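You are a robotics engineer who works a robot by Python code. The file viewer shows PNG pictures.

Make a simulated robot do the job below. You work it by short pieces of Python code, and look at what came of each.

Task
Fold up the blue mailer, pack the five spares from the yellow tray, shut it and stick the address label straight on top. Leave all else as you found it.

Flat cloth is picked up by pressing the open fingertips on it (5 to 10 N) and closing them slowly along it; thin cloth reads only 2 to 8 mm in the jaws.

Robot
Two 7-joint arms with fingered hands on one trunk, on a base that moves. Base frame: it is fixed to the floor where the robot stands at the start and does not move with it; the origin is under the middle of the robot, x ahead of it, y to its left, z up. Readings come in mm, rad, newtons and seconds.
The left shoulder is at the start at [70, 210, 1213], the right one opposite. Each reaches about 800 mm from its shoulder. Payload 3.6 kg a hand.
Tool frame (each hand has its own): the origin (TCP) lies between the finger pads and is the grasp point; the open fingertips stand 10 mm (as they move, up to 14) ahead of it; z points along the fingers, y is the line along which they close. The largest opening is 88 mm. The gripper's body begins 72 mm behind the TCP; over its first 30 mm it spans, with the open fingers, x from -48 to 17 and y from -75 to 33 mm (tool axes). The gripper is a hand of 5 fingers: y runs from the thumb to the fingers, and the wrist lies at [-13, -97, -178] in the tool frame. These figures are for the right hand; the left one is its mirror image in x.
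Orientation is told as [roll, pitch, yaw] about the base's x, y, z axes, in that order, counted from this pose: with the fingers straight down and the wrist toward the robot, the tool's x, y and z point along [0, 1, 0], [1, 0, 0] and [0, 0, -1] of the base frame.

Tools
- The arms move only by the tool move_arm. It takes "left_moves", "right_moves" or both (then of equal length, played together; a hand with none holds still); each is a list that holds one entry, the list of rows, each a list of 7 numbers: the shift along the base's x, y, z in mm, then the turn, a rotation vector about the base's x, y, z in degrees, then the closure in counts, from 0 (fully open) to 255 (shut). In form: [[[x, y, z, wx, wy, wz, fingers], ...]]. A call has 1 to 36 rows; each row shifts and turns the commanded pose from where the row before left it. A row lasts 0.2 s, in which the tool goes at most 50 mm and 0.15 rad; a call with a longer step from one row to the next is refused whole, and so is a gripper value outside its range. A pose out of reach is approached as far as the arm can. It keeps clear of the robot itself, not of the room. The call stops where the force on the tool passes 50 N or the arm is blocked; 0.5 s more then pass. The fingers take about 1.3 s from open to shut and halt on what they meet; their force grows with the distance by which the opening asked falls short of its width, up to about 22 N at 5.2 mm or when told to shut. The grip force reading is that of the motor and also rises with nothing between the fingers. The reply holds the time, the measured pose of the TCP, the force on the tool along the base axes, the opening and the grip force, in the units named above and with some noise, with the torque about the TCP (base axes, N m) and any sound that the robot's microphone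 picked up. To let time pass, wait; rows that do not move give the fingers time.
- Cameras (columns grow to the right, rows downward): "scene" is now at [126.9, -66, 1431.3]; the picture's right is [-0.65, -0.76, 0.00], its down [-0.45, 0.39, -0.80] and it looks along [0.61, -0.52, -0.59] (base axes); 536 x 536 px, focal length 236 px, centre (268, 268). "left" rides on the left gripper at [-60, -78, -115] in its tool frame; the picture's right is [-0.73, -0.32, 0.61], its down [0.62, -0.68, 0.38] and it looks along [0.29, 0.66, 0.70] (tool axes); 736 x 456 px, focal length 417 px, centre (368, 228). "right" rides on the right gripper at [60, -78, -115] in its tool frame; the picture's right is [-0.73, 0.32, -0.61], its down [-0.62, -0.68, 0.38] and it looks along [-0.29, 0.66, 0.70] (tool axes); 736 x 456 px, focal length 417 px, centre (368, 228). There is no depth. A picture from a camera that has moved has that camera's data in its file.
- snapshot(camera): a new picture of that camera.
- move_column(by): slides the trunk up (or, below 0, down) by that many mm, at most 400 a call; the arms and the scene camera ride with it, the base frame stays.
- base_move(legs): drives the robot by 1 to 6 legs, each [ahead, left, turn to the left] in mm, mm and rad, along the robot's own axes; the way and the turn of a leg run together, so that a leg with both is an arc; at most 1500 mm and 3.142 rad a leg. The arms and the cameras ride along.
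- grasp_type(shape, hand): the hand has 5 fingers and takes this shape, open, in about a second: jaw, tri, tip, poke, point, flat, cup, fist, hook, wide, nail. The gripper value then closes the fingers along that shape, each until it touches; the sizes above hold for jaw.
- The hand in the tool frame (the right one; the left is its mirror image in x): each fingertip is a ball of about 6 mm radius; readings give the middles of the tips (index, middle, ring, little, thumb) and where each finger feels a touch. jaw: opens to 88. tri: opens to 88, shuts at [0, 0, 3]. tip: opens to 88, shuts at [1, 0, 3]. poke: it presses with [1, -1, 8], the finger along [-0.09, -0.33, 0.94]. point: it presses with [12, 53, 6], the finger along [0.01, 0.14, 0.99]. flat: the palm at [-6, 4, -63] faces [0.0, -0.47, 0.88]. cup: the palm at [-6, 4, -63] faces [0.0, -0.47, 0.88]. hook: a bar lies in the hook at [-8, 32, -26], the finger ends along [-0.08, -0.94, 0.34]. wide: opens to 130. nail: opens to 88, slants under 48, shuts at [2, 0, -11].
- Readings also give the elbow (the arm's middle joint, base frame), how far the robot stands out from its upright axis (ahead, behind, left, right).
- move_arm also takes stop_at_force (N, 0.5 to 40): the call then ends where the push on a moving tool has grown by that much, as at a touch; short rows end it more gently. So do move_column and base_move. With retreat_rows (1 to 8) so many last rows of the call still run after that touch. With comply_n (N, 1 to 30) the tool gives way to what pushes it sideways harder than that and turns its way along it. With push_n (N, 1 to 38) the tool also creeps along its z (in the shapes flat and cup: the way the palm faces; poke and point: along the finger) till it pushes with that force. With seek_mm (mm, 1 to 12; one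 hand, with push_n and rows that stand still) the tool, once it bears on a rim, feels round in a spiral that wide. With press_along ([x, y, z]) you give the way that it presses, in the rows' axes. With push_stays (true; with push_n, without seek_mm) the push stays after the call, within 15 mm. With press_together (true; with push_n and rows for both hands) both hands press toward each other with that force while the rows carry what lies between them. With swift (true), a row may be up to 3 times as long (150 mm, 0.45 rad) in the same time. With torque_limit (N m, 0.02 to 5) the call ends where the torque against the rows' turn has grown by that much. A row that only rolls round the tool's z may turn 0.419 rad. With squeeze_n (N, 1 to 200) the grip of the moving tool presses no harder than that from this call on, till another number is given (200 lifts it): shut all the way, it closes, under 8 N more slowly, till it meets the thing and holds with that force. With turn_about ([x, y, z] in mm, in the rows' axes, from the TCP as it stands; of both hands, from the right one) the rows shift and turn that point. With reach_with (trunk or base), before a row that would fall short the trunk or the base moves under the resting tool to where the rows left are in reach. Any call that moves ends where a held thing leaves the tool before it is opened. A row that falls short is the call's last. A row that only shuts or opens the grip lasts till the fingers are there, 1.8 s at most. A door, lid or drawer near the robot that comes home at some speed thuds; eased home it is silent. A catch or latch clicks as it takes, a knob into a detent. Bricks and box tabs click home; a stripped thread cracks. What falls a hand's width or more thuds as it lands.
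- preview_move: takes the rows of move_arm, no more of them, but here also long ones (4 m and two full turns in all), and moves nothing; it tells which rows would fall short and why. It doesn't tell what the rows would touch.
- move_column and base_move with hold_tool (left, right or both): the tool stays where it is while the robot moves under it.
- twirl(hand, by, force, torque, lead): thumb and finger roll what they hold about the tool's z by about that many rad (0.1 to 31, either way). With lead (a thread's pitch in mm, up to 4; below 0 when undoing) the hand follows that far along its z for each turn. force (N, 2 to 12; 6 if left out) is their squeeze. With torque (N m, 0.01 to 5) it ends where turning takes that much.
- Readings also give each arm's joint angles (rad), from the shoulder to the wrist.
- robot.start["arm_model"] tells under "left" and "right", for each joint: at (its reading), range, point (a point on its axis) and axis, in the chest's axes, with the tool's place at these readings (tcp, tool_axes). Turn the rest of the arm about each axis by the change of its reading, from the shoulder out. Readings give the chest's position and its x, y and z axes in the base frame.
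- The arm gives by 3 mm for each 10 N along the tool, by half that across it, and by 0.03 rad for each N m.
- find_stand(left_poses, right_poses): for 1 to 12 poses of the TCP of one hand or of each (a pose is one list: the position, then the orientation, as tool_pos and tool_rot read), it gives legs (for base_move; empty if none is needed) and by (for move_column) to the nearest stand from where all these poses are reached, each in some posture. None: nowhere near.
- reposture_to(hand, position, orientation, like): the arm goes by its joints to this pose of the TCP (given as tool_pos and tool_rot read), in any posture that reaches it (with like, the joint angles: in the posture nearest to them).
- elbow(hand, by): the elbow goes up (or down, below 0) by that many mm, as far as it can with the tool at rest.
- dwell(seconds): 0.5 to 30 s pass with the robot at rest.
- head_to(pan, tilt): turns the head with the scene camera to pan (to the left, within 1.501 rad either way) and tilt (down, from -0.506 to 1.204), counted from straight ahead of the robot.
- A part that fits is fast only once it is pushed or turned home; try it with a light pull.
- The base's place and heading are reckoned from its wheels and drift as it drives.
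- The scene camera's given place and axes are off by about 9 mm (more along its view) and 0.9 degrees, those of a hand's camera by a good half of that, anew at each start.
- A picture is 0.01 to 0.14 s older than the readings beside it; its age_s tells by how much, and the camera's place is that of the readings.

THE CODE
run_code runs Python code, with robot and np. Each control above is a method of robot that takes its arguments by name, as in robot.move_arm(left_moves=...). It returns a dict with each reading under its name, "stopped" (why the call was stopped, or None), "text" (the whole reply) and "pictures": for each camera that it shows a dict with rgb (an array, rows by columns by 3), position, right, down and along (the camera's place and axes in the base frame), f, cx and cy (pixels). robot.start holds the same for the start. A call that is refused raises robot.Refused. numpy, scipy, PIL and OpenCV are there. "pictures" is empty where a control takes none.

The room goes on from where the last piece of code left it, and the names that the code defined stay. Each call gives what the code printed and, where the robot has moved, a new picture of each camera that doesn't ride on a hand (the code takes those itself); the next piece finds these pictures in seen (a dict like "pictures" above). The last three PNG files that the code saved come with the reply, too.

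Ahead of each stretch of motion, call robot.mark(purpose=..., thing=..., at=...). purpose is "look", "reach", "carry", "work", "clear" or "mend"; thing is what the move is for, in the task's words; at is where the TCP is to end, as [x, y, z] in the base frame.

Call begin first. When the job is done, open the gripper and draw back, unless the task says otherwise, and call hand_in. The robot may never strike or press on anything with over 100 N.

Request:
begin()

```text
The code runs in /workdir/runs/start0.
time_s: 0.0
left_tool_pos: [566.8, -35.7, 1158.8]
left_tool_rot: [0.001, 0.002, -0.001]
left_contact_force: [0.0, 0.0, 0.2]
left_wrist_torque: [-0.02, 0.03, -0.02]
left_finger_gap: 87.8
left_grasp_force: 0.1
left_shape: jaw
left_fingertips: [[-5.0, 49.5, 1.4], [8.5, 50.0, 3.5], [23.3, 49.5, -0.4], [35.9, 47.7, -15.2], [-0.1, -50.3, 0.8]]
left_joint angles: [1.939, 0.218, -1.655, 1.499, 1.306, -1.412, 1.314]
left_elbow: [355.3, 248.2, 1318.2]
right_tool_pos: [339.1, -418.8, 1121.6]
right_tool_rot: [0.001, 0.001, 0.0]
right_contact_force: [0.2, 1.3, 0.6]
right_wrist_torque: [-0.05, 0.01, -0.02]
right_finger_gap: 87.4
right_grasp_force: 0.0
right_shape: jaw
right_fingertips: [[5.2, 48.8, 2.5], [-8.7, 49.8, 3.3], [-22.4, 49.7, 0.2], [-36.2, 47.7, -16.1], [-0.5, -50.7, 0.9]]
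right_joint angles: [-1.084, 1.175, 1.56, 2.327, 1.506, -1.412, 0.363]
right_elbow: [-14.2, -504.7, 1169.7]
trunk travel left (down, up): [-749.0, 191.0]
robot x, y, heading: [1.5, 4.9, 0.001]
stands out: [632.0, 267.0, 308.0, 567.0]
chest position: [3.3, -2.0, 1213.1]
chest axes: [[1.0, 0.0, -0.002], [0.0, 1.0, 0.0016], [0.002, -0.0016, 1.0]]
head pan, tilt: [-0.71, 0.635]
at 0 s; pictures: scene
```

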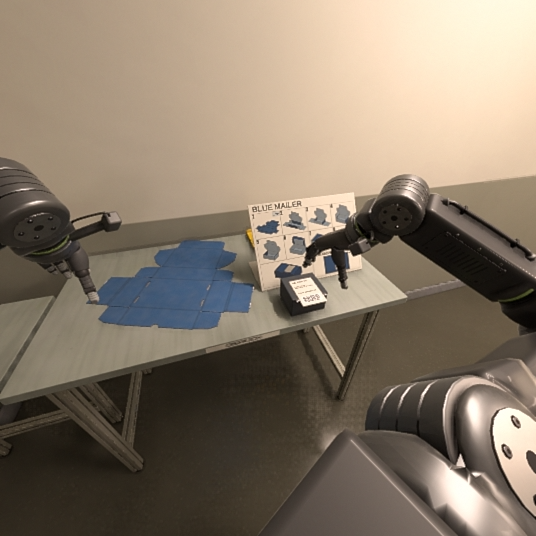

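```python
from PIL import Image
import json
print(robot.start.keys())
print([m for m in dir(robot) if not m.startswith('_')])
def save(p,name,scale=1,crop=None):
    im=Image.fromarray(np.asarray(p['rgb']).astype(np.uint8))
    if crop: im=im.crop(crop)
    if scale!=1: im=im.resize((int(im.width*scale),int(im.height*scale)),Image.LANCZOS)
    im.save(name)
P={}
for c in ['scene','left','right']:
    r=robot.snapshot(camera=c)
    print(r.keys())
    P[c]=r['pictures'][c]
    print({k:v for k,v in P[c].items() if k!='rgb'})
save(P['scene'],'s.png',3,(0,130,430,420))
save(P['left'],'l.png',1.5)
save(P['right'],'r.png',1.5)
print(robot.start['arm_model'])
```

```text
dict_keys(['stopped', 'text', 'time_s', 'left_tool_pos', 'left_tool_rot', 'left_contact_force', 'left_wrist_torque', 'left_finger_gap', 'left_grasp_force', 'left_shape', 'left_fingertips', 'left_joint angles', 'left_elbow', 'right_tool_pos', 'right_tool_rot', 'right_contact_force', 'right_wrist_torque', 'right_finger_gap', 'right_grasp_force', 'right_shape', 'right_fingertips', 'right_joint angles', 'right_elbow', 'trunk travel left (down, up)', 'robot x, y, heading', 'stands out', 'chest position', 'chest axes', 'head pan, tilt', 'pictures', 'arm_model'])
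['Refused', 'start']
dict_keys(['stopped', 'text', 'taken', 'pictures'])
{'position': array([ 126.9,  -66. , 1431.3]), 'right': array([-6.520e-01, -7.582e-01,  1.000e-04]), 'down': array([-0.4512,  0.3879, -0.8037]), 'along': array([ 0.6093, -0.5241, -0.595 ]), 'f': 236.5, 'cx': 268.0, 'cy': 268.0, 'age_s': 0.029}
dict_keys(['stopped', 'text', 'taken', 'pictures'])
{'position': array([ 489.8,  -95.9, 1274.7]), 'right': array([-0.3228, -0.7263, -0.6068]), 'down': array([-0.6814,  0.6234, -0.3836]), 'along': array([ 0.6569,  0.2896, -0.6961]), 'f': 416.7, 'cx': 368.0, 'cy': 228.0, 'age_s': 0.03}
dict_keys(['stopped', 'text', 'taken', 'pictures'])
{'position': array([ 261.6, -358.3, 1236.2]), 'right': array([ 0.326 , -0.7261,  0.6054]), 'down': array([-0.6806, -0.6247, -0.3828]), 'along': array([ 0.6561, -0.2872, -0.6978]), 'f': 416.7, 'cx': 368.0, 'cy': 228.0, 'age_s': 0.021}
{'left': {'at': [1.93836, 0.21817, -1.6544, 1.50011, 1.3062, -1.41145, 1.31493], 'range': [[-1.15192, 2.96706], [-0.40143, 2.56563], [-2.56563, 2.56563], [0.03491, 2.51327], [-2.86234, 2.86234], [-1.41372, 1.41372], [-3.00197, 3.00197]], 'point': [[67.5, 144.3, 0.1], [67.5, 212.2, -0.1], [151.3, 232.2, 32.4], [353.6, 250.5, 108.1], [407.0, 169.8, 120.8], [465.4, -19.4, 126.0], [498.7, -19.5, 82.2]], 'axis': [[0.0, -1.0, 0.0016], [-0.3612, 0.0015, 0.9325], [-0.9104, -0.217, -0.3523], [0.3431, 0.0801, -0.9359], [-0.295, 0.9551, -0.0264], [-0.771, -0.2543, -0.5839], [-0.6041, 0.0016, 0.7969]], 'slides': [False, False, False, False, False, False, False], 'tcp': [562.8, -32.3, -51.5], 'tool_axes': [[0.0, 1.0, -0.0021], [1.0, 0.0, 0.0028], [0.0028, -0.0021, -1.0]]}, 'right': {'at': [-1.08437, 1.17391, 1.55998, 2.32722, 1.50709, -1.41267, 0.36355], 'range': [[-1.15192, 2.96706], [-0.40143, 2.56563], [-2.56563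, 2.56563], [0.03491, 2.51327], [-2.86234, 2.86234], [-1.41372, 1.41372], [-3.00197, 3.00197]], 'point': [[67.5, -140.4, 0.5], [67.5, -208.3, 0.6], [36.1, -293.2, -15.9], [-13.3, -502.6, -42.2], [73.2, -497.0, 2.6], [237.6, -427.2, 88.1], [270.8, -427.2, 44.3]], 'axis': [[0.0, -1.0, 0.0016], [-0.4693, 0.0014, 0.8831], [-0.3414, -0.9225, -0.1799], [-0.4604, -0.0027, 0.8877], [0.8303, 0.3525, 0.4317], [0.2841, -0.9341, 0.2163], [0.6042, -0.0007, -0.7968]], 'slides': [False, False, False, False, False, False, False], 'tcp': [335.0, -414.7, -89.4], 'tool_axes': [[-0.0009, 1.0, -0.0015], [1.0, 0.0009, 0.003], [0.003, -0.0015, -1.0]]}}
at 0 s; pictures: s.png, l.png, r.png
```

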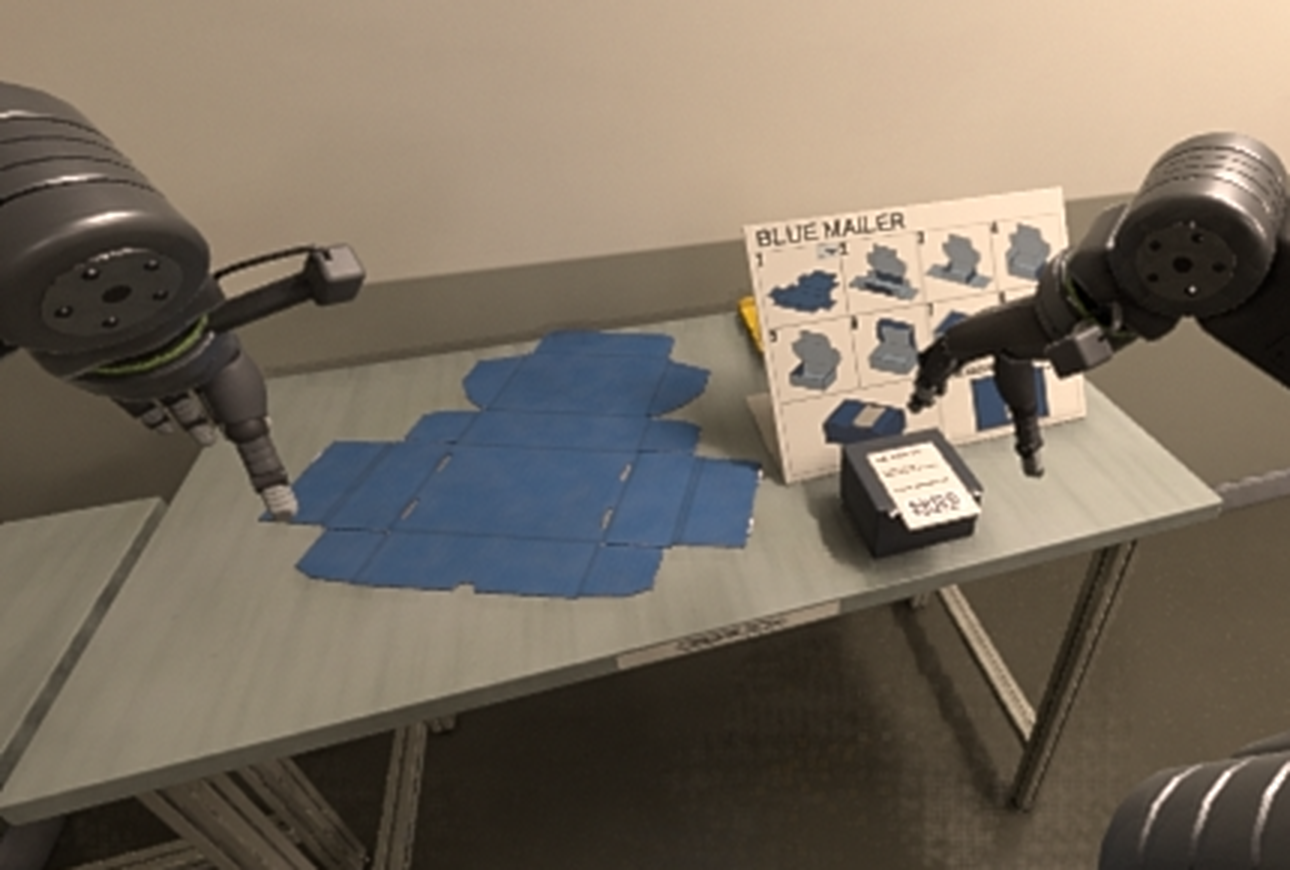

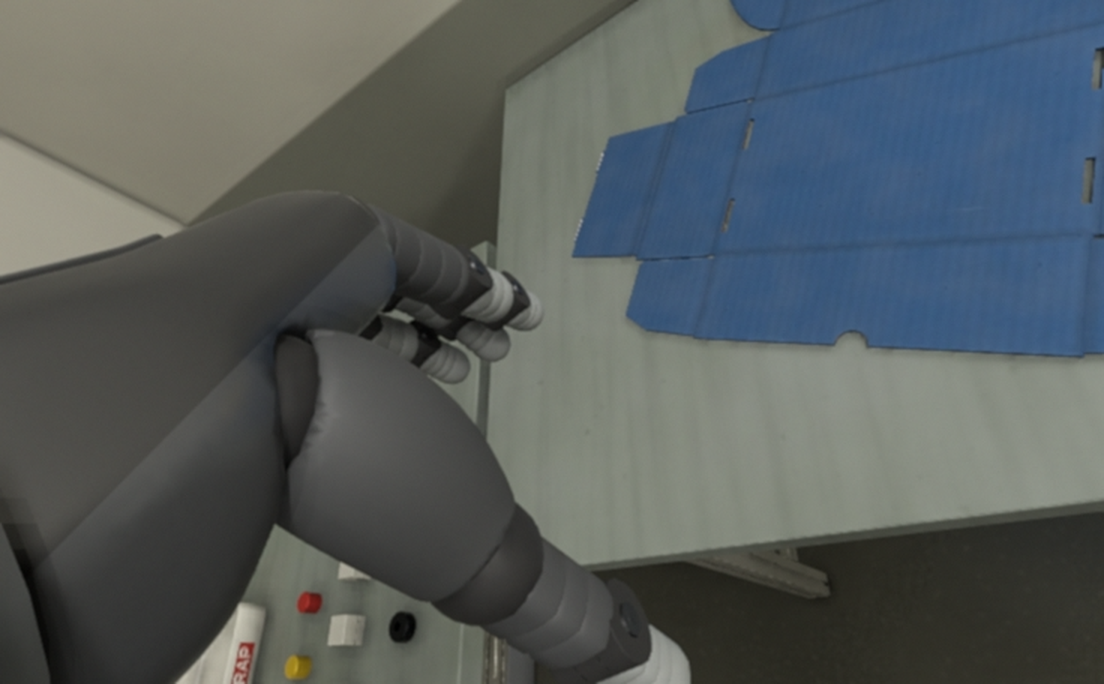

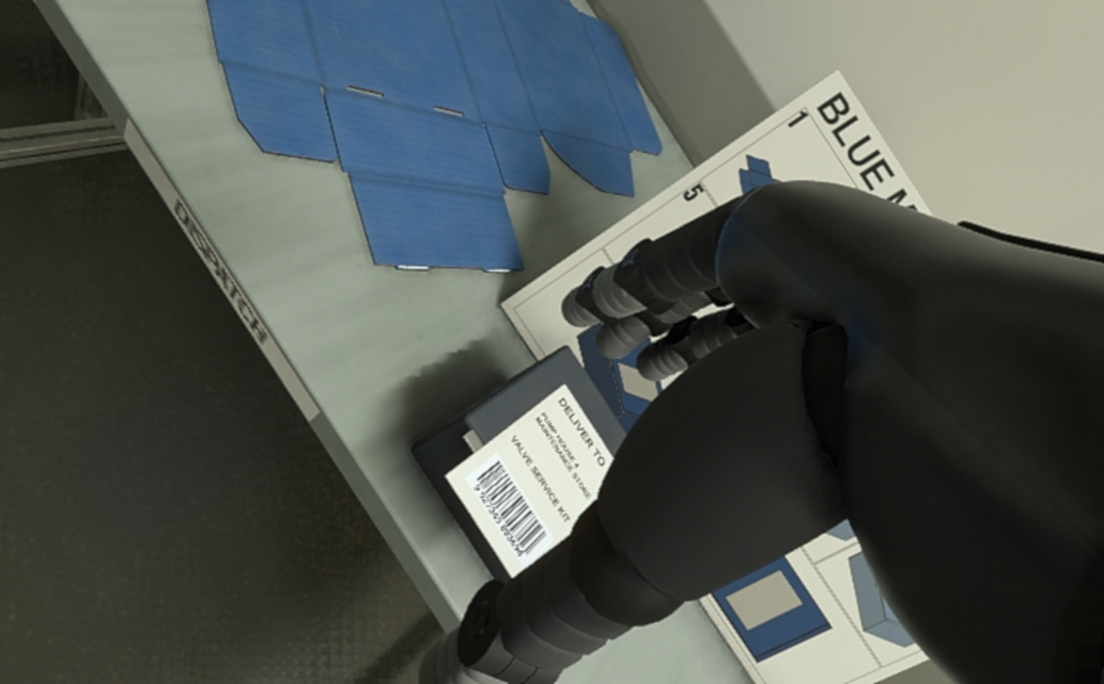

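```python
import cv2
def snap(c,n=1):
    acc=None
    for i in range(n):
        p=robot.snapshot(camera=c)['pictures'][c]
        a=np.asarray(p['rgb']).astype(float)
        acc=a if acc is None else acc+a
    p=dict(p); p['rgb']=(acc/n).round().astype(np.uint8)
    return p
def ray(p,u,v):
    d=np.array(p['along'])+np.array(p['right'])*(u-p['cx'])/p['f']+np.array(p['down'])*(v-p['cy'])/p['f']
    return np.array(p['position'],float),d/np.linalg.norm(d)
def onz(p,u,v,z):
    o,d=ray(p,u,v); return o+d*(z-o[2])/d[2]
def proj(p,X):
    d=np.asarray(X,float)-p['position']
    z=d@p['along']
    return np.stack([p['cx']+p['f']*(d@p['right'])/z,p['cy']+p['f']*(d@p['down'])/z],-1)
def tri(obs):
    A=np.zeros((3,3));b=np.zeros(3)
    for p,u,v in obs:
        o,d=ray(p,u,v);M=np.eye(3)-np.outer(d,d);A+=M;b+=M@o
    X=np.linalg.solve(A,b)
    return X,[np.round(proj(p,X)-[u,v],1) for p,u,v in obs]
P0={c:snap(c,6) for c in ['scene','left','right']}
save(P0['scene'],'s.png',9,(240,185,370,300))
save(P0['left'],'l.png',3,(360,0,736,260))
save(P0['right'],'r.png',3,(120,0,520,260))
```

```text
at 0 s; pictures: s.png, l.png, r.png
```

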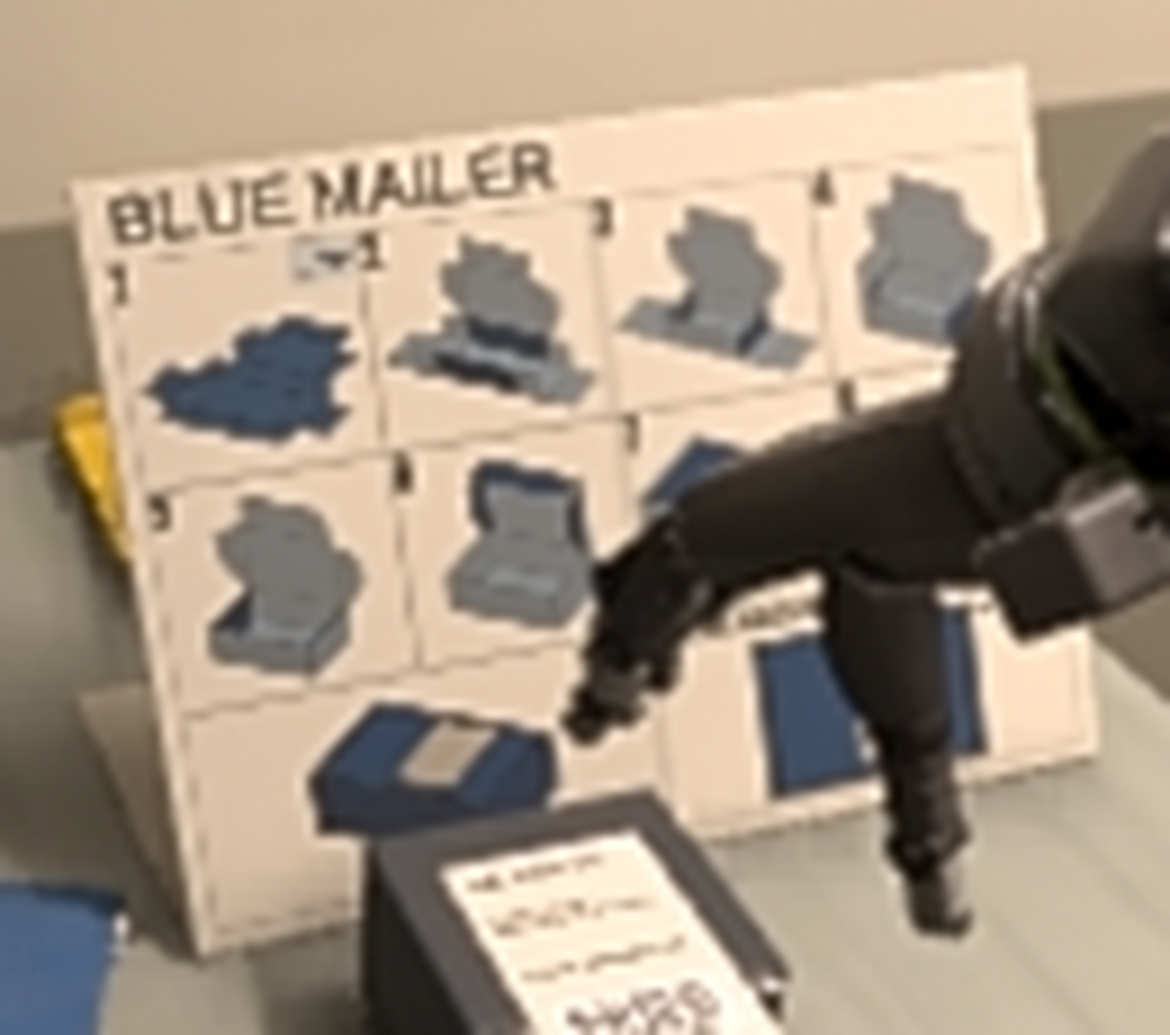

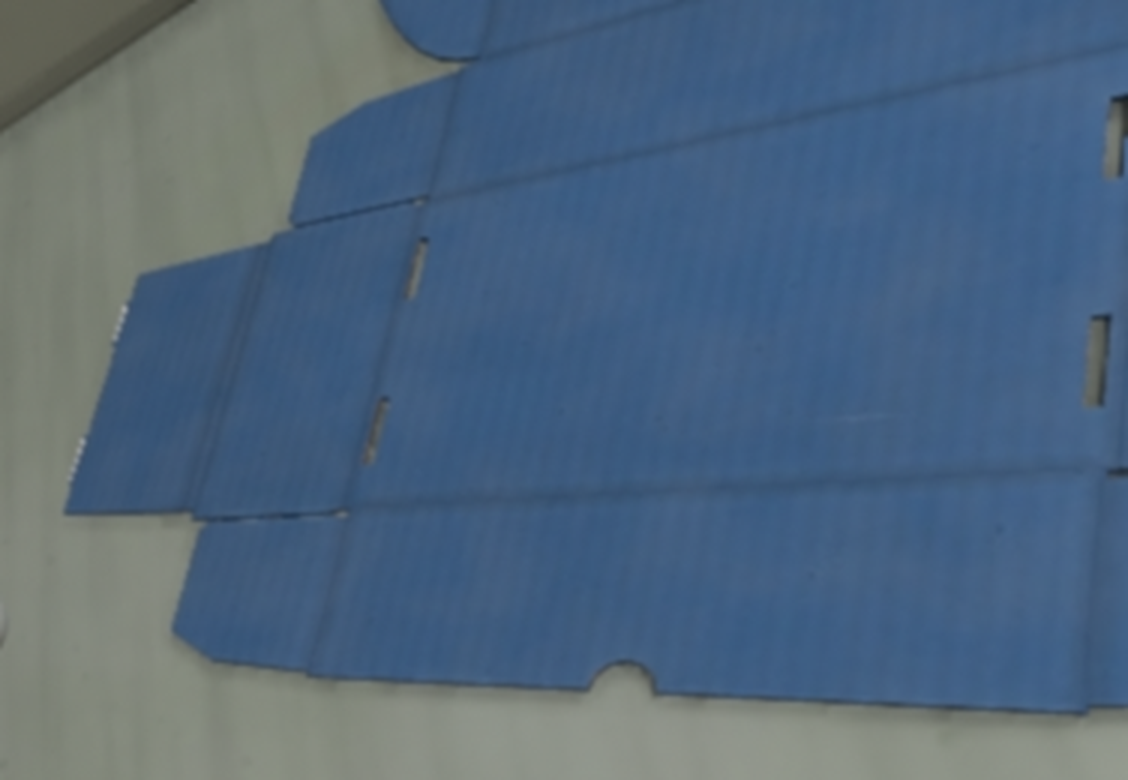

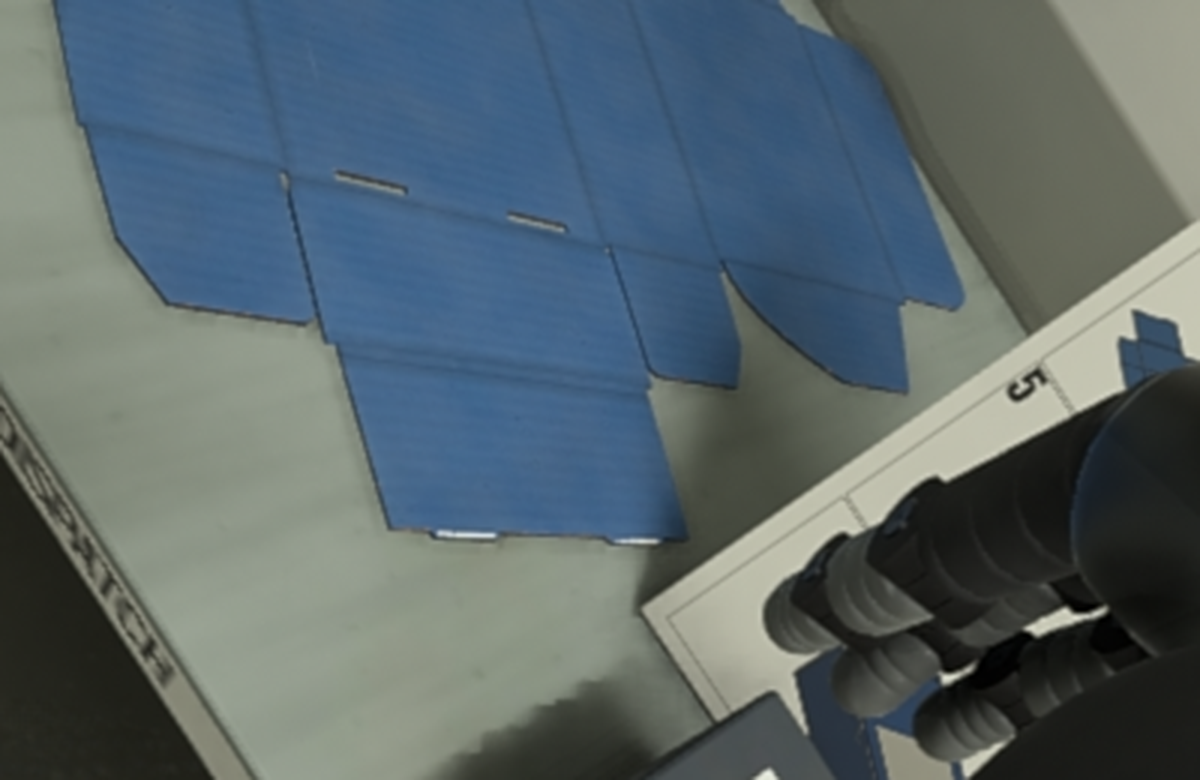

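```python
L,R,S=P0['left'],P0['right'],P0['scene']
def lc(x,y): return (L,360+x/3,y/3)
def rc(x,y): return (R,120+x/3,y/3)
def sc(x,y): return (S,x/3,130+y/3)
for o in [[lc(1098,360),rc(372,182),sc(608,518)],[lc(1117,137),rc(538,221),sc(626,472)],[lc(1110,472),rc(285,175)],[lc(1087,713),rc(80,124),sc(577,597)],[lc(66,513),sc(260,520)],[rc(388,528),sc(745,547)],[rc(687,540),sc(759,463)]]:
    print(tri(o))
def ortho(p,z,x0,x1,y0,y1,s=1.0):
    # image: up = +x, left = +y
    xs=np.arange(x1,x0,-1/s); ys=np.arange(y1,y0,-1/s)
    X,Y=np.meshgrid(xs,ys,indexing='ij')
    W=np.stack([X,Y,np.full_like(X,z)],-1)
    uv=proj(p,W).astype(np.float32)-0.5
    dep=(W-p['position'])@p['along']
    uv[dep<=0]=-10
    return cv2.remap(p['rgb'],uv[...,0],uv[...,1],cv2.INTER_CUBIC)
```

```text
(array([ 686.67228078, -268.83067705,  874.41948081]), [array([-2.9,  5.1]), array([ 4.2, -3. ]), array([1.2, 0.7])])
(array([ 741.53987744, -323.31106893,  875.05188226]), [array([-4.2,  5.8]), array([ 3.1, -3. ]), array([1.4, 0.3])])
(array([ 657.64147086, -248.35722453,  869.63664152]), [array([-0.,  6.]), array([ 4.4, -0.7])])
(array([ 609.34678071, -194.89070209,  871.82151007]), [array([-3.9,  4.7]), array([ 5.2, -4. ]), array([1.8, 1. ])])
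(array([960.06081163,  22.25301962, 855.97554756]), [array([-3.2,  0.4]), array([1.8, 0.2])])
(array([ 560.7617153 , -359.51099146,  864.51908678]), [array([ 3. , -3.4]), array([0.8, 1.3])])
(array([ 671.13005294, -461.92817443,  854.01121026]), [array([ 2.3, -1.9]), array([0.3, 1. ])])
at 0 s; pictures: none, as the robot has not moved
```

```python
from PIL import ImageDraw
def orthoimg(p,z,x0,x1,y0,y1,s=1.0,grid=100):
    im=Image.fromarray(ortho(p,z,x0,x1,y0,y1,s)); d=ImageDraw.Draw(im)
    for x in range(int(np.ceil(x0/grid)*grid),int(x1),grid):
        d.line([(0,(x1-x)*s),(im.width,(x1-x)*s)],fill=(255,255,0),width=1); d.text((2,(x1-x)*s),str(x),fill=(255,0,0))
    for y in range(int(np.ceil(y0/grid)*grid),int(y1),grid):
        d.line([((y1-y)*s,0),((y1-y)*s,im.height)],fill=(255,255,0),width=1); d.text(((y1-y)*s+2,2),str(y),fill=(255,0,0))
    return im
orthoimg(S,868,200,1300,-1000,400,0.9).save('s.png')
orthoimg(L,868,400,1200,-600,300,1.3).save('l.png')
orthoimg(R,868,400,1200,-600,300,1.3).save('r.png')
```

```text
at 0 s; pictures: s.png, l.png, r.png
```

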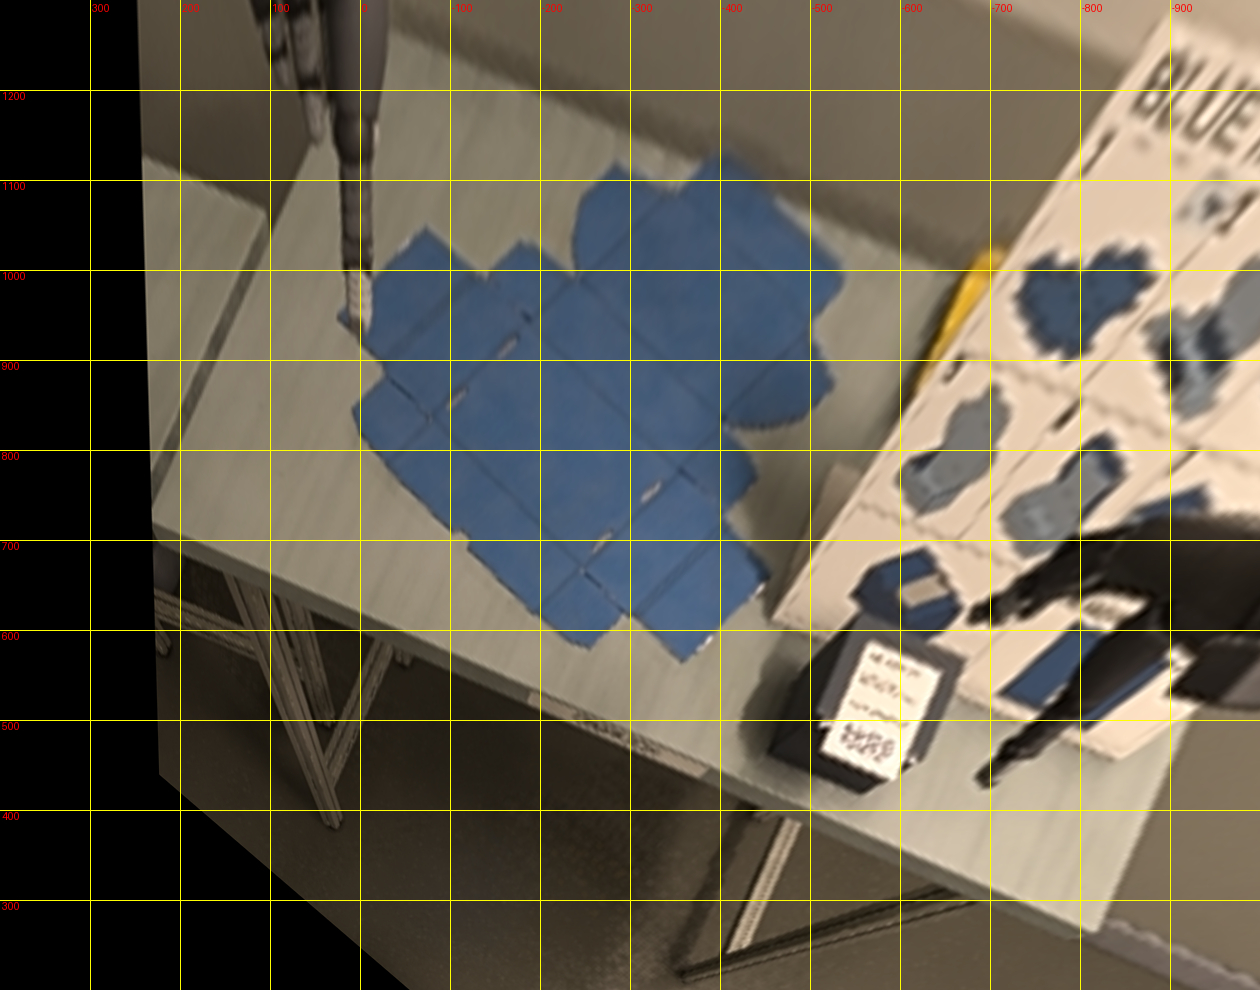

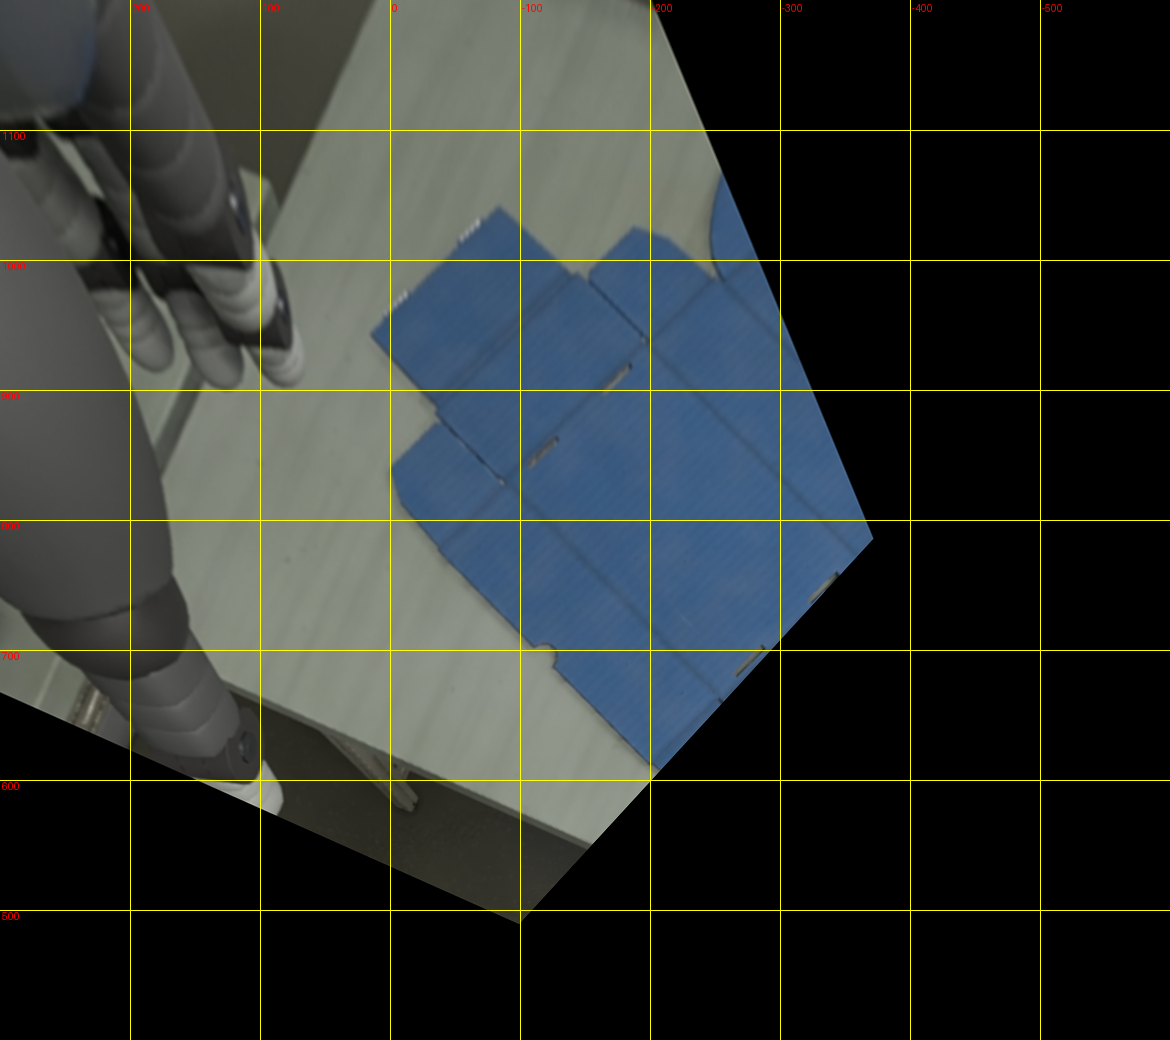

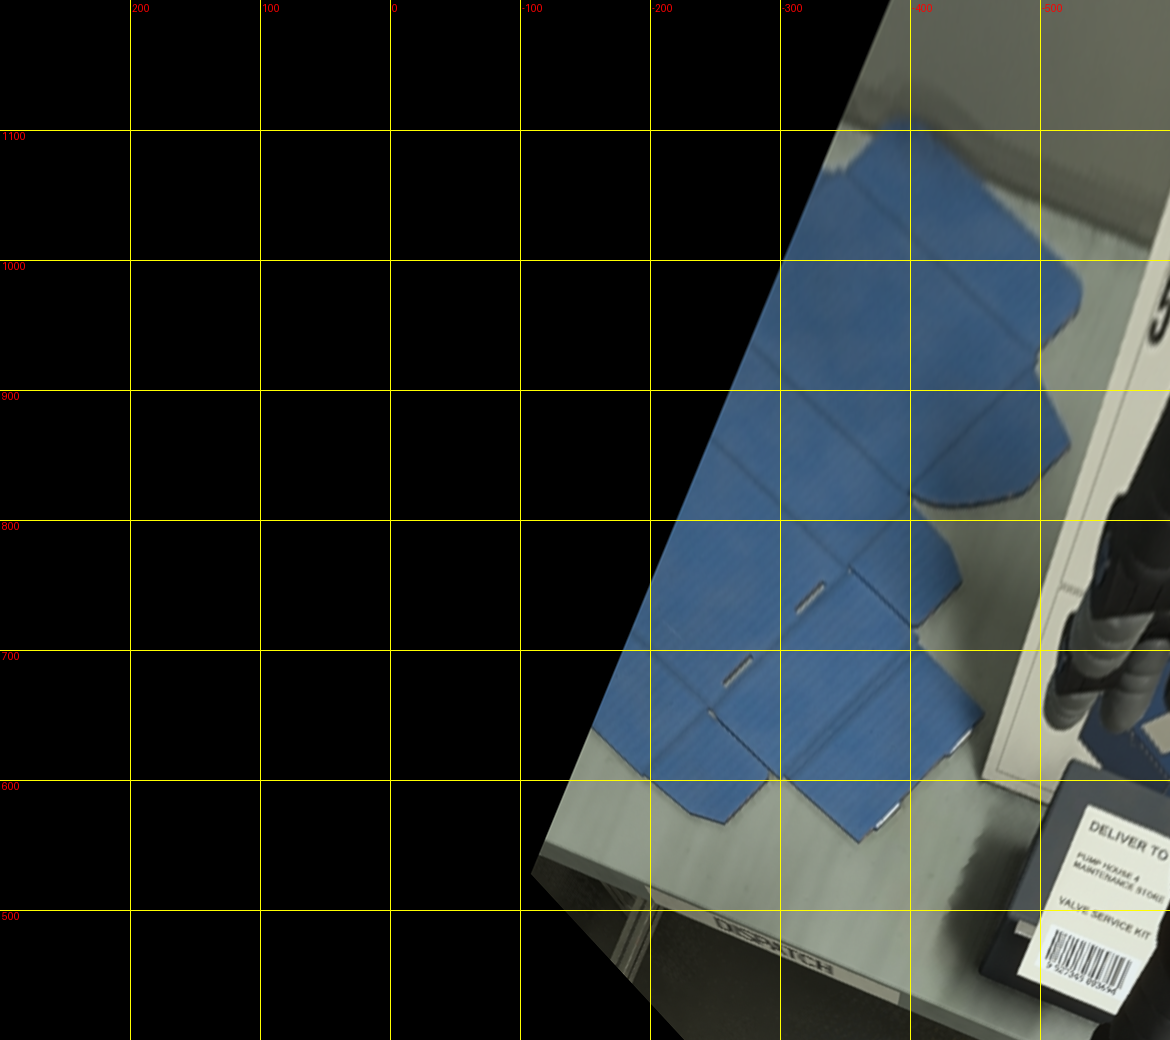

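```python
robot.mark(purpose="look",thing="the room in front of the table",at=[566.8,-35.7,1158.8])
r=robot.head_to(pan=0.35,tilt=0.8)
print(r['text'])
S1=snap('scene',4)
save(S1,'s.png',2)
```

```text
time_s: 1.7
left_tool_pos: [566.5, -35.7, 1159.1]
left_tool_rot: [0.001, 0.002, -0.001]
left_contact_force: [0.9, 0.5, 0.1]
left_wrist_torque: [-0.03, -0.01, -0.02]
left_finger_gap: 87.8
left_grasp_force: 0.1
left_shape: jaw
left_fingertips: [[-5.0, 49.5, 1.4], [8.5, 50.0, 3.5], [23.3, 49.5, -0.4], [35.9, 47.7, -15.2], [-0.1, -50.3, 0.8]]
left_joint angles: [1.939, 0.218, -1.655, 1.499, 1.307, -1.414, 1.314]
left_elbow: [355.0, 245.9, 1320.8]
right_tool_pos: [338.7, -418.7, 1121.6]
right_tool_rot: [0.003, 0.001, 0.0]
right_contact_force: [-0.7, 0.5, 0.4]
right_wrist_torque: [0.0, -0.03, 0.02]
right_finger_gap: 87.4
right_grasp_force: 0.0
right_shape: jaw
right_fingertips: [[5.2, 48.8, 2.5], [-8.7, 49.8, 3.3], [-22.4, 49.7, 0.2], [-36.2, 47.7, -16.1], [-0.5, -50.7, 0.9]]
right_joint angles: [-1.084, 1.173, 1.56, 2.327, 1.508, -1.414, 0.363]
right_elbow: [-14.2, -504.7, 1169.7]
trunk travel left (down, up): [-749.0, 191.0]
robot x, y, heading: [1.5, 4.9, 0.001]
stands out: [631.0, 267.0, 307.0, 566.0]
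chest position: [3.3, -2.0, 1213.1]
chest axes: [[1.0, 0.0, -0.002], [0.0, 1.0, 0.0016], [0.002, -0.0016, 1.0]]
head pan, tilt: [0.351, 0.799]
at 2 s; pictures: scene, s.png
```

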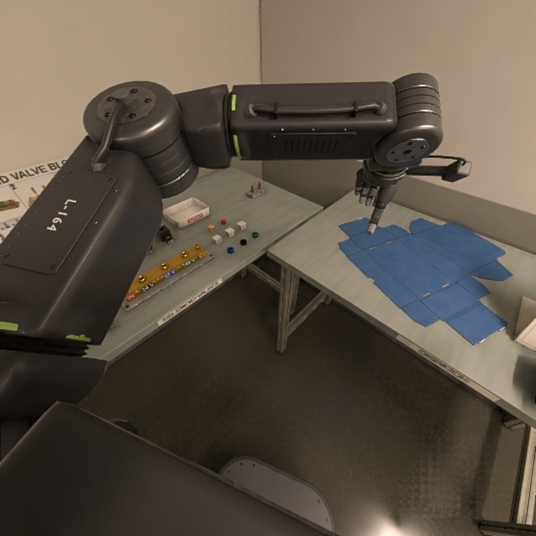

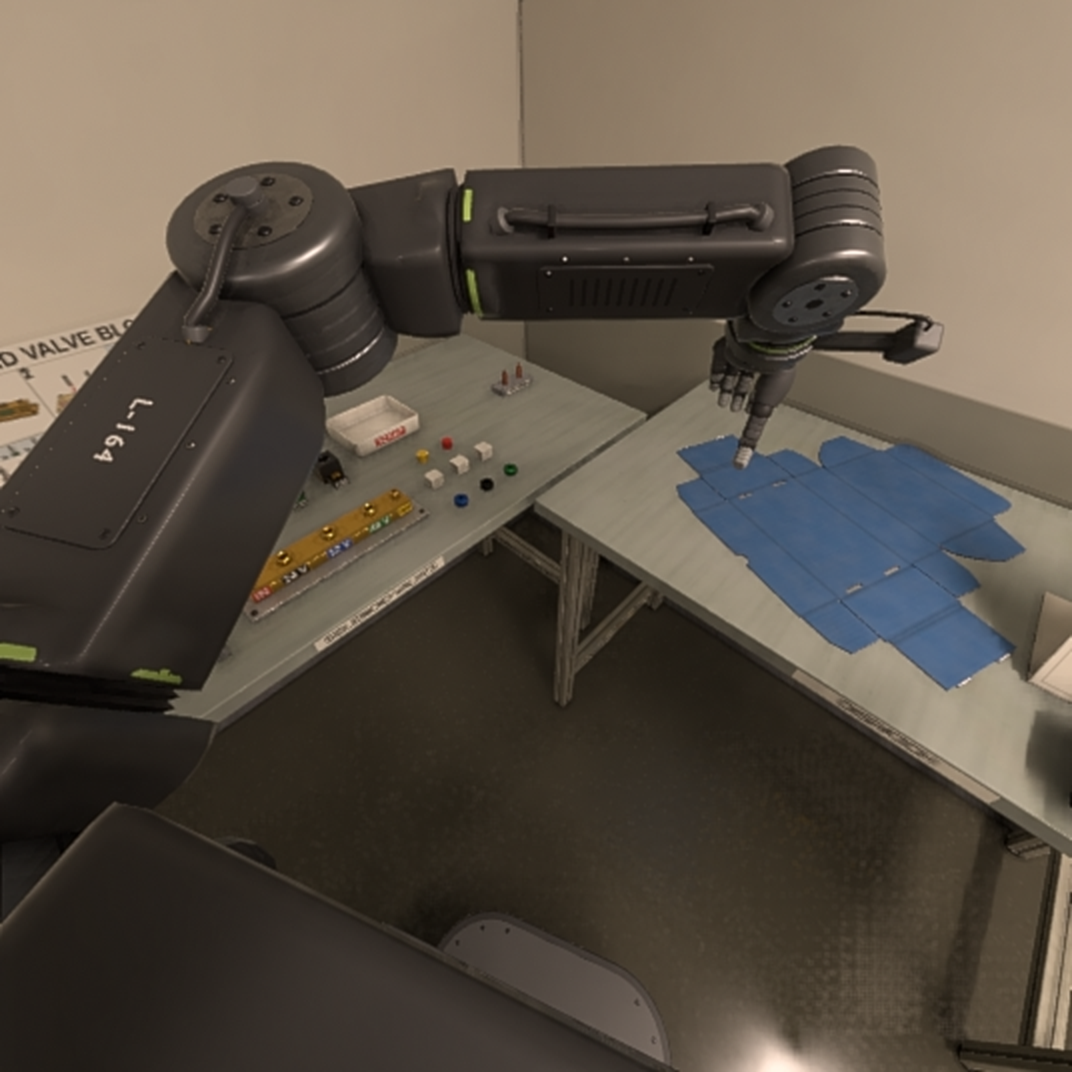

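```python
print({k:v for k,v in S1.items() if k!='rgb'})
orthoimg(S1,868,-200,1300,-700,900,0.7).save('s.png')
orthoimg(S1,0,-200,1300,-700,900,0.7).save('l.png')
save(S1,'r.png',6,(330,205,536,355))
```

```text
{'position': array([ 137. ,   28.5, 1415.9]), 'right': array([ 0.3433, -0.9392, -0.0022]), 'down': array([-0.6752, -0.2452, -0.6957]), 'along': array([ 0.6529,  0.2403, -0.7183]), 'f': 236.5, 'cx': 268.0, 'cy': 268.0, 'age_s': 0.037}
at 2 s; pictures: s.png, l.png, r.png
```

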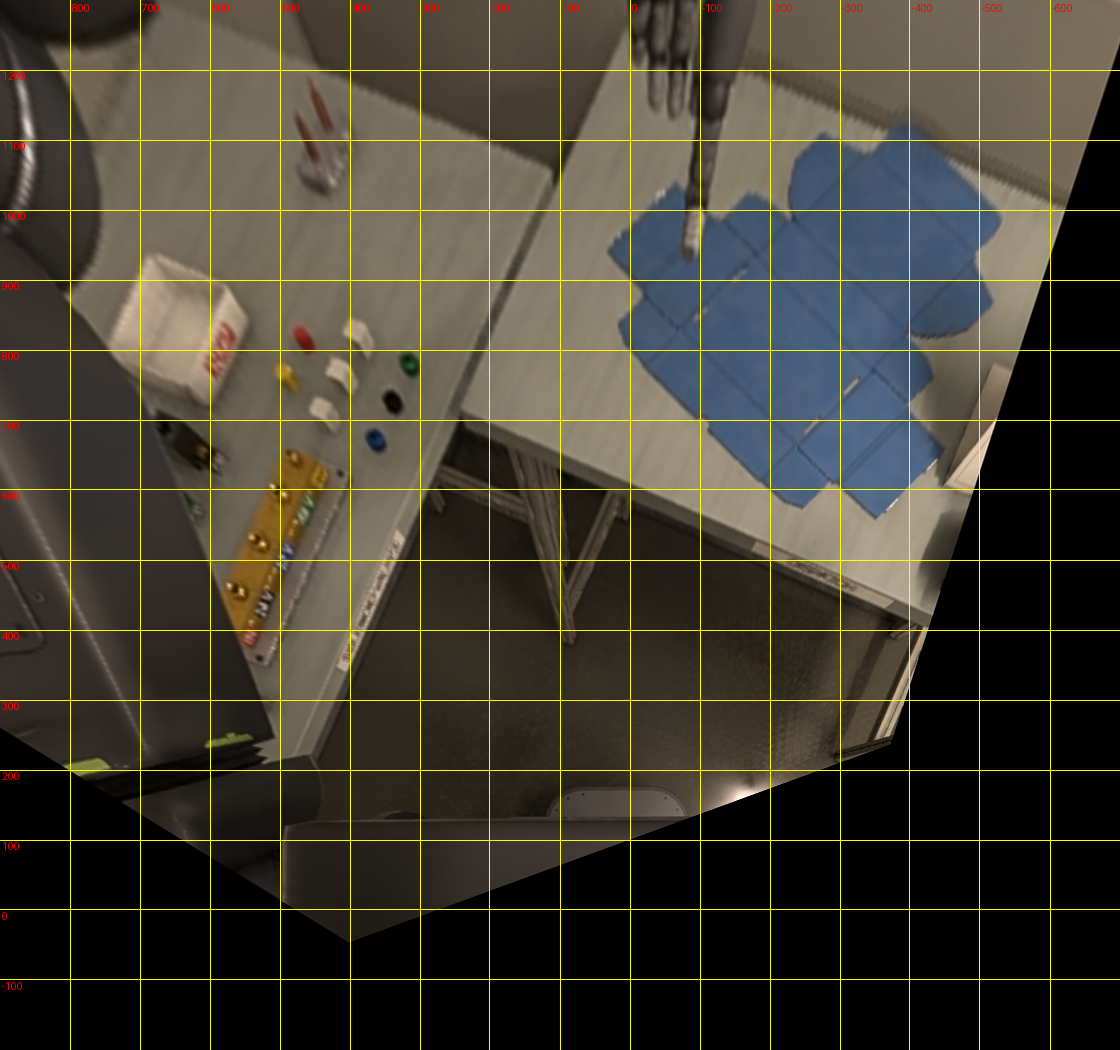

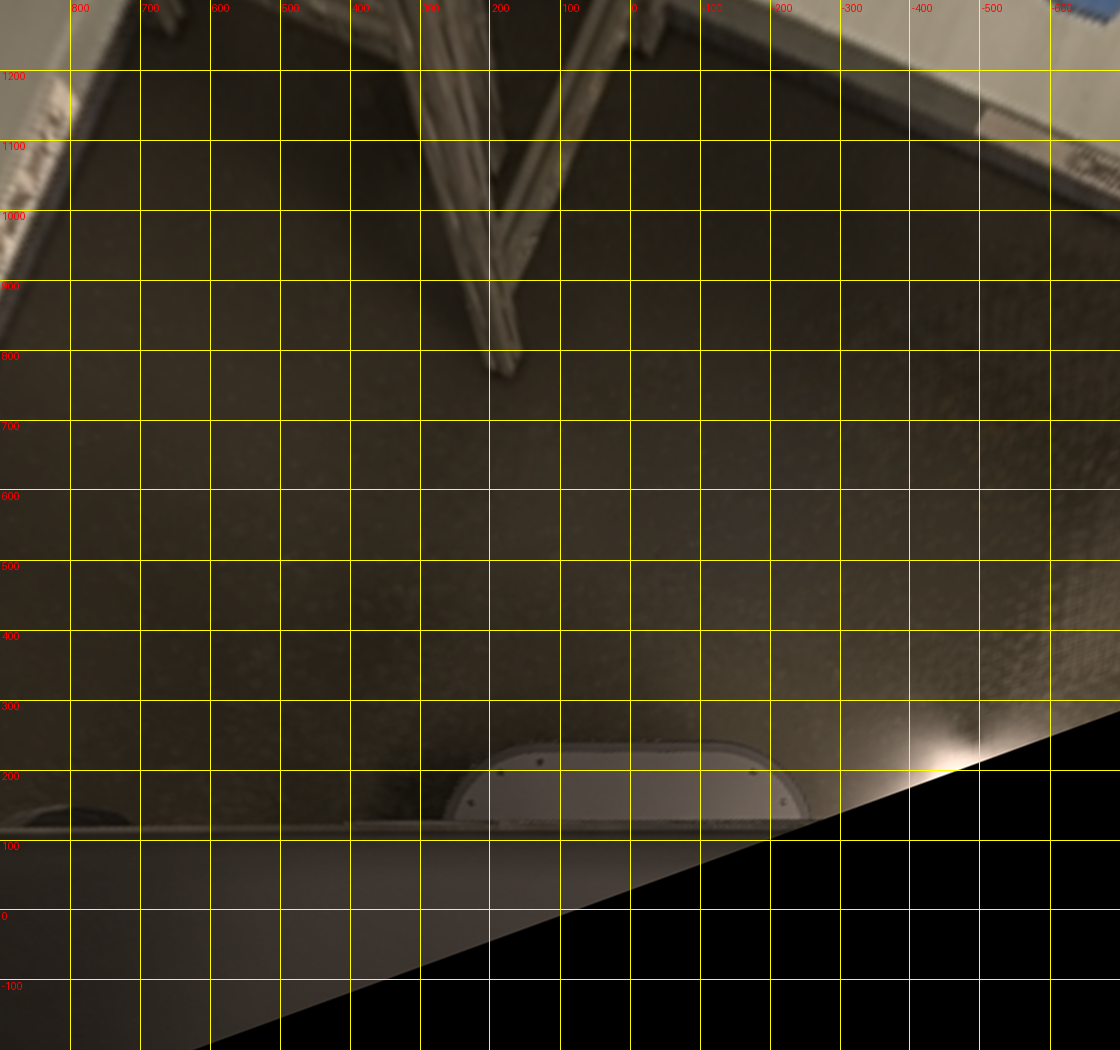

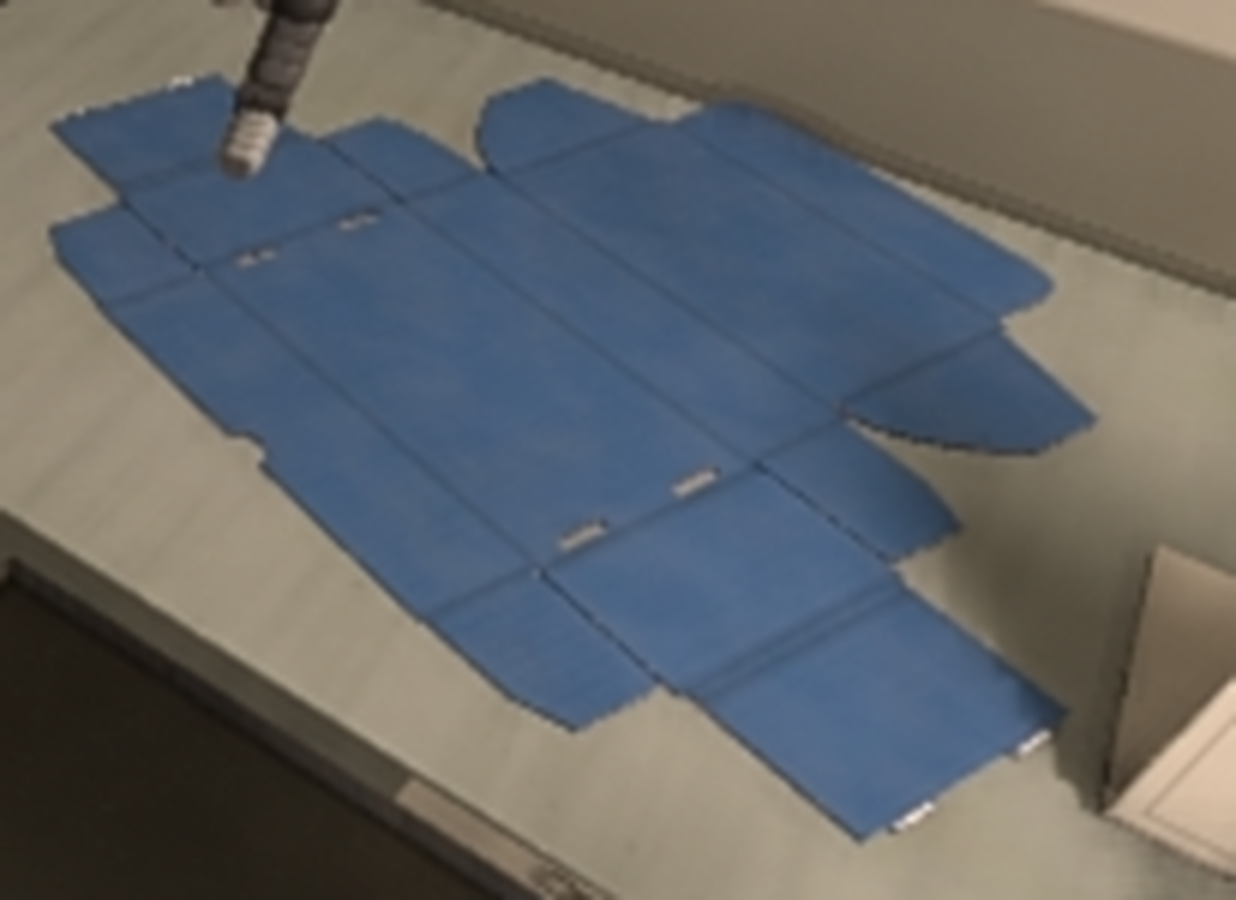

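```python
import datetime
from scipy.spatial.transform import Rotation as Rot
np.set_printoptions(precision=1,suppress=True,linewidth=160)
print('card TL',tri([sc(743,227),(R,839/1.5,71/1.5)]))
print('card BL',tri([sc(786,483),(R,502/1.5,304/1.5)]))
print('card BR',onz(*sc(1086,418),866))
print('label FL',tri([sc(906,531),(R,446/1.5,476/1.5)]))
print('label FR',tri([sc(980,513),(R,511/1.5,577/1.5)]))
print('label BL',tri([sc(867,455),(R,565/1.5,384/1.5)]))
for n,pt in dict(tFL=(0,812),tFR=(1222,501)).items(): print(n,onz(*sc(*pt),866))
print('tFL',onz(S1,537/2,501/2,866), onz(S1,1070/2,845/2,866))
print('left cam edge',onz(L,600/1.5,565/1.5,866),onz(L,1104/1.5,498/1.5,866),'corner',onz(L,506/1.5,90/1.5,866),onz(L,490/1.5,400/1.5,866))
print('right cam edge',onz(R,66/1.5,0,866),onz(R,460/1.5,620/1.5,866))
AM=robot.start['arm_model']
def fk(side,q,chest_p,chest_R):
    m=AM[side]; Rm=np.eye(3); t=np.zeros(3); pts=[]; axs=[]
    for i in range(7):
        a=np.array(m['axis'][i]);a/=np.linalg.norm(a); p=np.array(m['point'][i])
        pts.append(Rm@p+t); axs.append(Rm@a)
        Ri=Rot.from_rotvec(a*(q[i]-m['at'][i])).as_matrix()
        t=Rm@(p-Ri@p)+t; Rm=Rm@Ri
    tcp=Rm@np.array(m['tcp'])+t; Rt=Rm@np.array(m['tool_axes']).T
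    return chest_R@tcp+chest_p, chest_R@Rt, np.array(pts)@chest_R.T+chest_p, np.array(axs)@chest_R.T
st=r
cp=np.array(st['chest position']);cR=np.array(st['chest axes']).T
for s in ['left','right']:
    o=fk(s,st[s+'_joint angles'],cp,cR); print(o[0],st[s+'_tool_pos']);print(o[2])
```

```text
card TL (array([ 756.6, -516.1, 1122.8]), [array([-0.1,  0.3]), array([ 1. , -0.2])])
card BL (array([ 613.1, -458. ,  863.3]), [array([0.4, 1. ]), array([ 2.2, -2.1])])
card BR [ 454.7 -842.3  866. ]
label FL (array([ 430.1, -464.4,  921.1]), [array([1.4, 1.3]), array([ 2.8, -5.9])])
label FR (array([ 384.3, -509.6,  954.7]), [array([0.5, 0.3]), array([ 0.6, -2.2])])
label BL (array([ 532.8, -508.4,  929.6]), [array([0.5, 1.1]), array([ 2.6, -2.6])])
tFL [718.7 232.7 866. ]
tFR [ 265.4 -818.6  866. ]
tFL [717.2 240.  866. ] [ 417.4 -430.1  866. ]
left cam edge [670.6 116.1 866. ] [ 551.9 -156.3  866. ] corner [1275.8  -20.4  866. ] [870.6 159.4 866. ]
right cam edge [ 560.8 -119.3  866. ] [ 379.7 -535.5  866. ]
[ 566.1  -33.5 1160.5] [566.5, -35.7, 1159.1]
[[  70.8  142.3 1213.3]
 [  70.8  210.2 1213.2]
 [ 154.6  230.1 1245.6]
 [ 357.1  248.3 1321.1]
 [ 410.6  167.6 1333.5]
 [ 469.2  -21.5 1338.3]
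 [ 502.4  -21.4 1294.4]]
[ 337.7 -416.7 1122.2] [338.7, -418.7, 1121.6]
[[  70.8 -142.4 1213.2]
 [  70.8 -210.3 1213.2]
 [  39.3 -295.1 1196.6]
 [ -10.3 -504.4 1170. ]
 [  76.3 -499.  1214.6]
 [ 240.9 -429.6 1300. ]
 [ 273.9 -429.5 1256.1]]
at 2 s; pictures: none, as the robot has not moved
```

```python
TH=np.radians(-23.3)
def Rz(t): return np.array([[np.cos(t),-np.sin(t),0],[np.sin(t),np.cos(t),0],[0,0,1.]])
RT=Rz(TH)
def T2B(p): return RT@np.asarray(p,float)
def B2T(p): return RT.T@np.asarray(p,float)
card=np.array([T2B(p) for p in [(744,-178,866),(748,-593,866),(901,-590,1123),(899,-174,1123)]])
im=Image.fromarray(R['rgb']); big=Image.new('RGB',(1136,856)); big.paste(im,(200,200)); d=ImageDraw.Draw(big)
for (a,l,h),col in [((0,0,0),'white'),((0,0,-23.3),'red'),((0,0,-35),'yellow'),((100,60,-23.3),'cyan'),((230,150,-23.3),'lime'),((100,0,-45),'magenta')]:
    b=T2B((a,l,0)); Rb=Rz(np.radians(h))
    p=dict(R); p['position']=Rb@(R['position']-[1.5,4.9,0])+b
    for k in ['right','down','along']: p[k]=Rb@R[k]
    uv=proj(p,card)+200
    d.polygon([tuple(x) for x in uv],outline=col)
big.save('r.png')
```

```text
at 2 s; pictures: r.png
```

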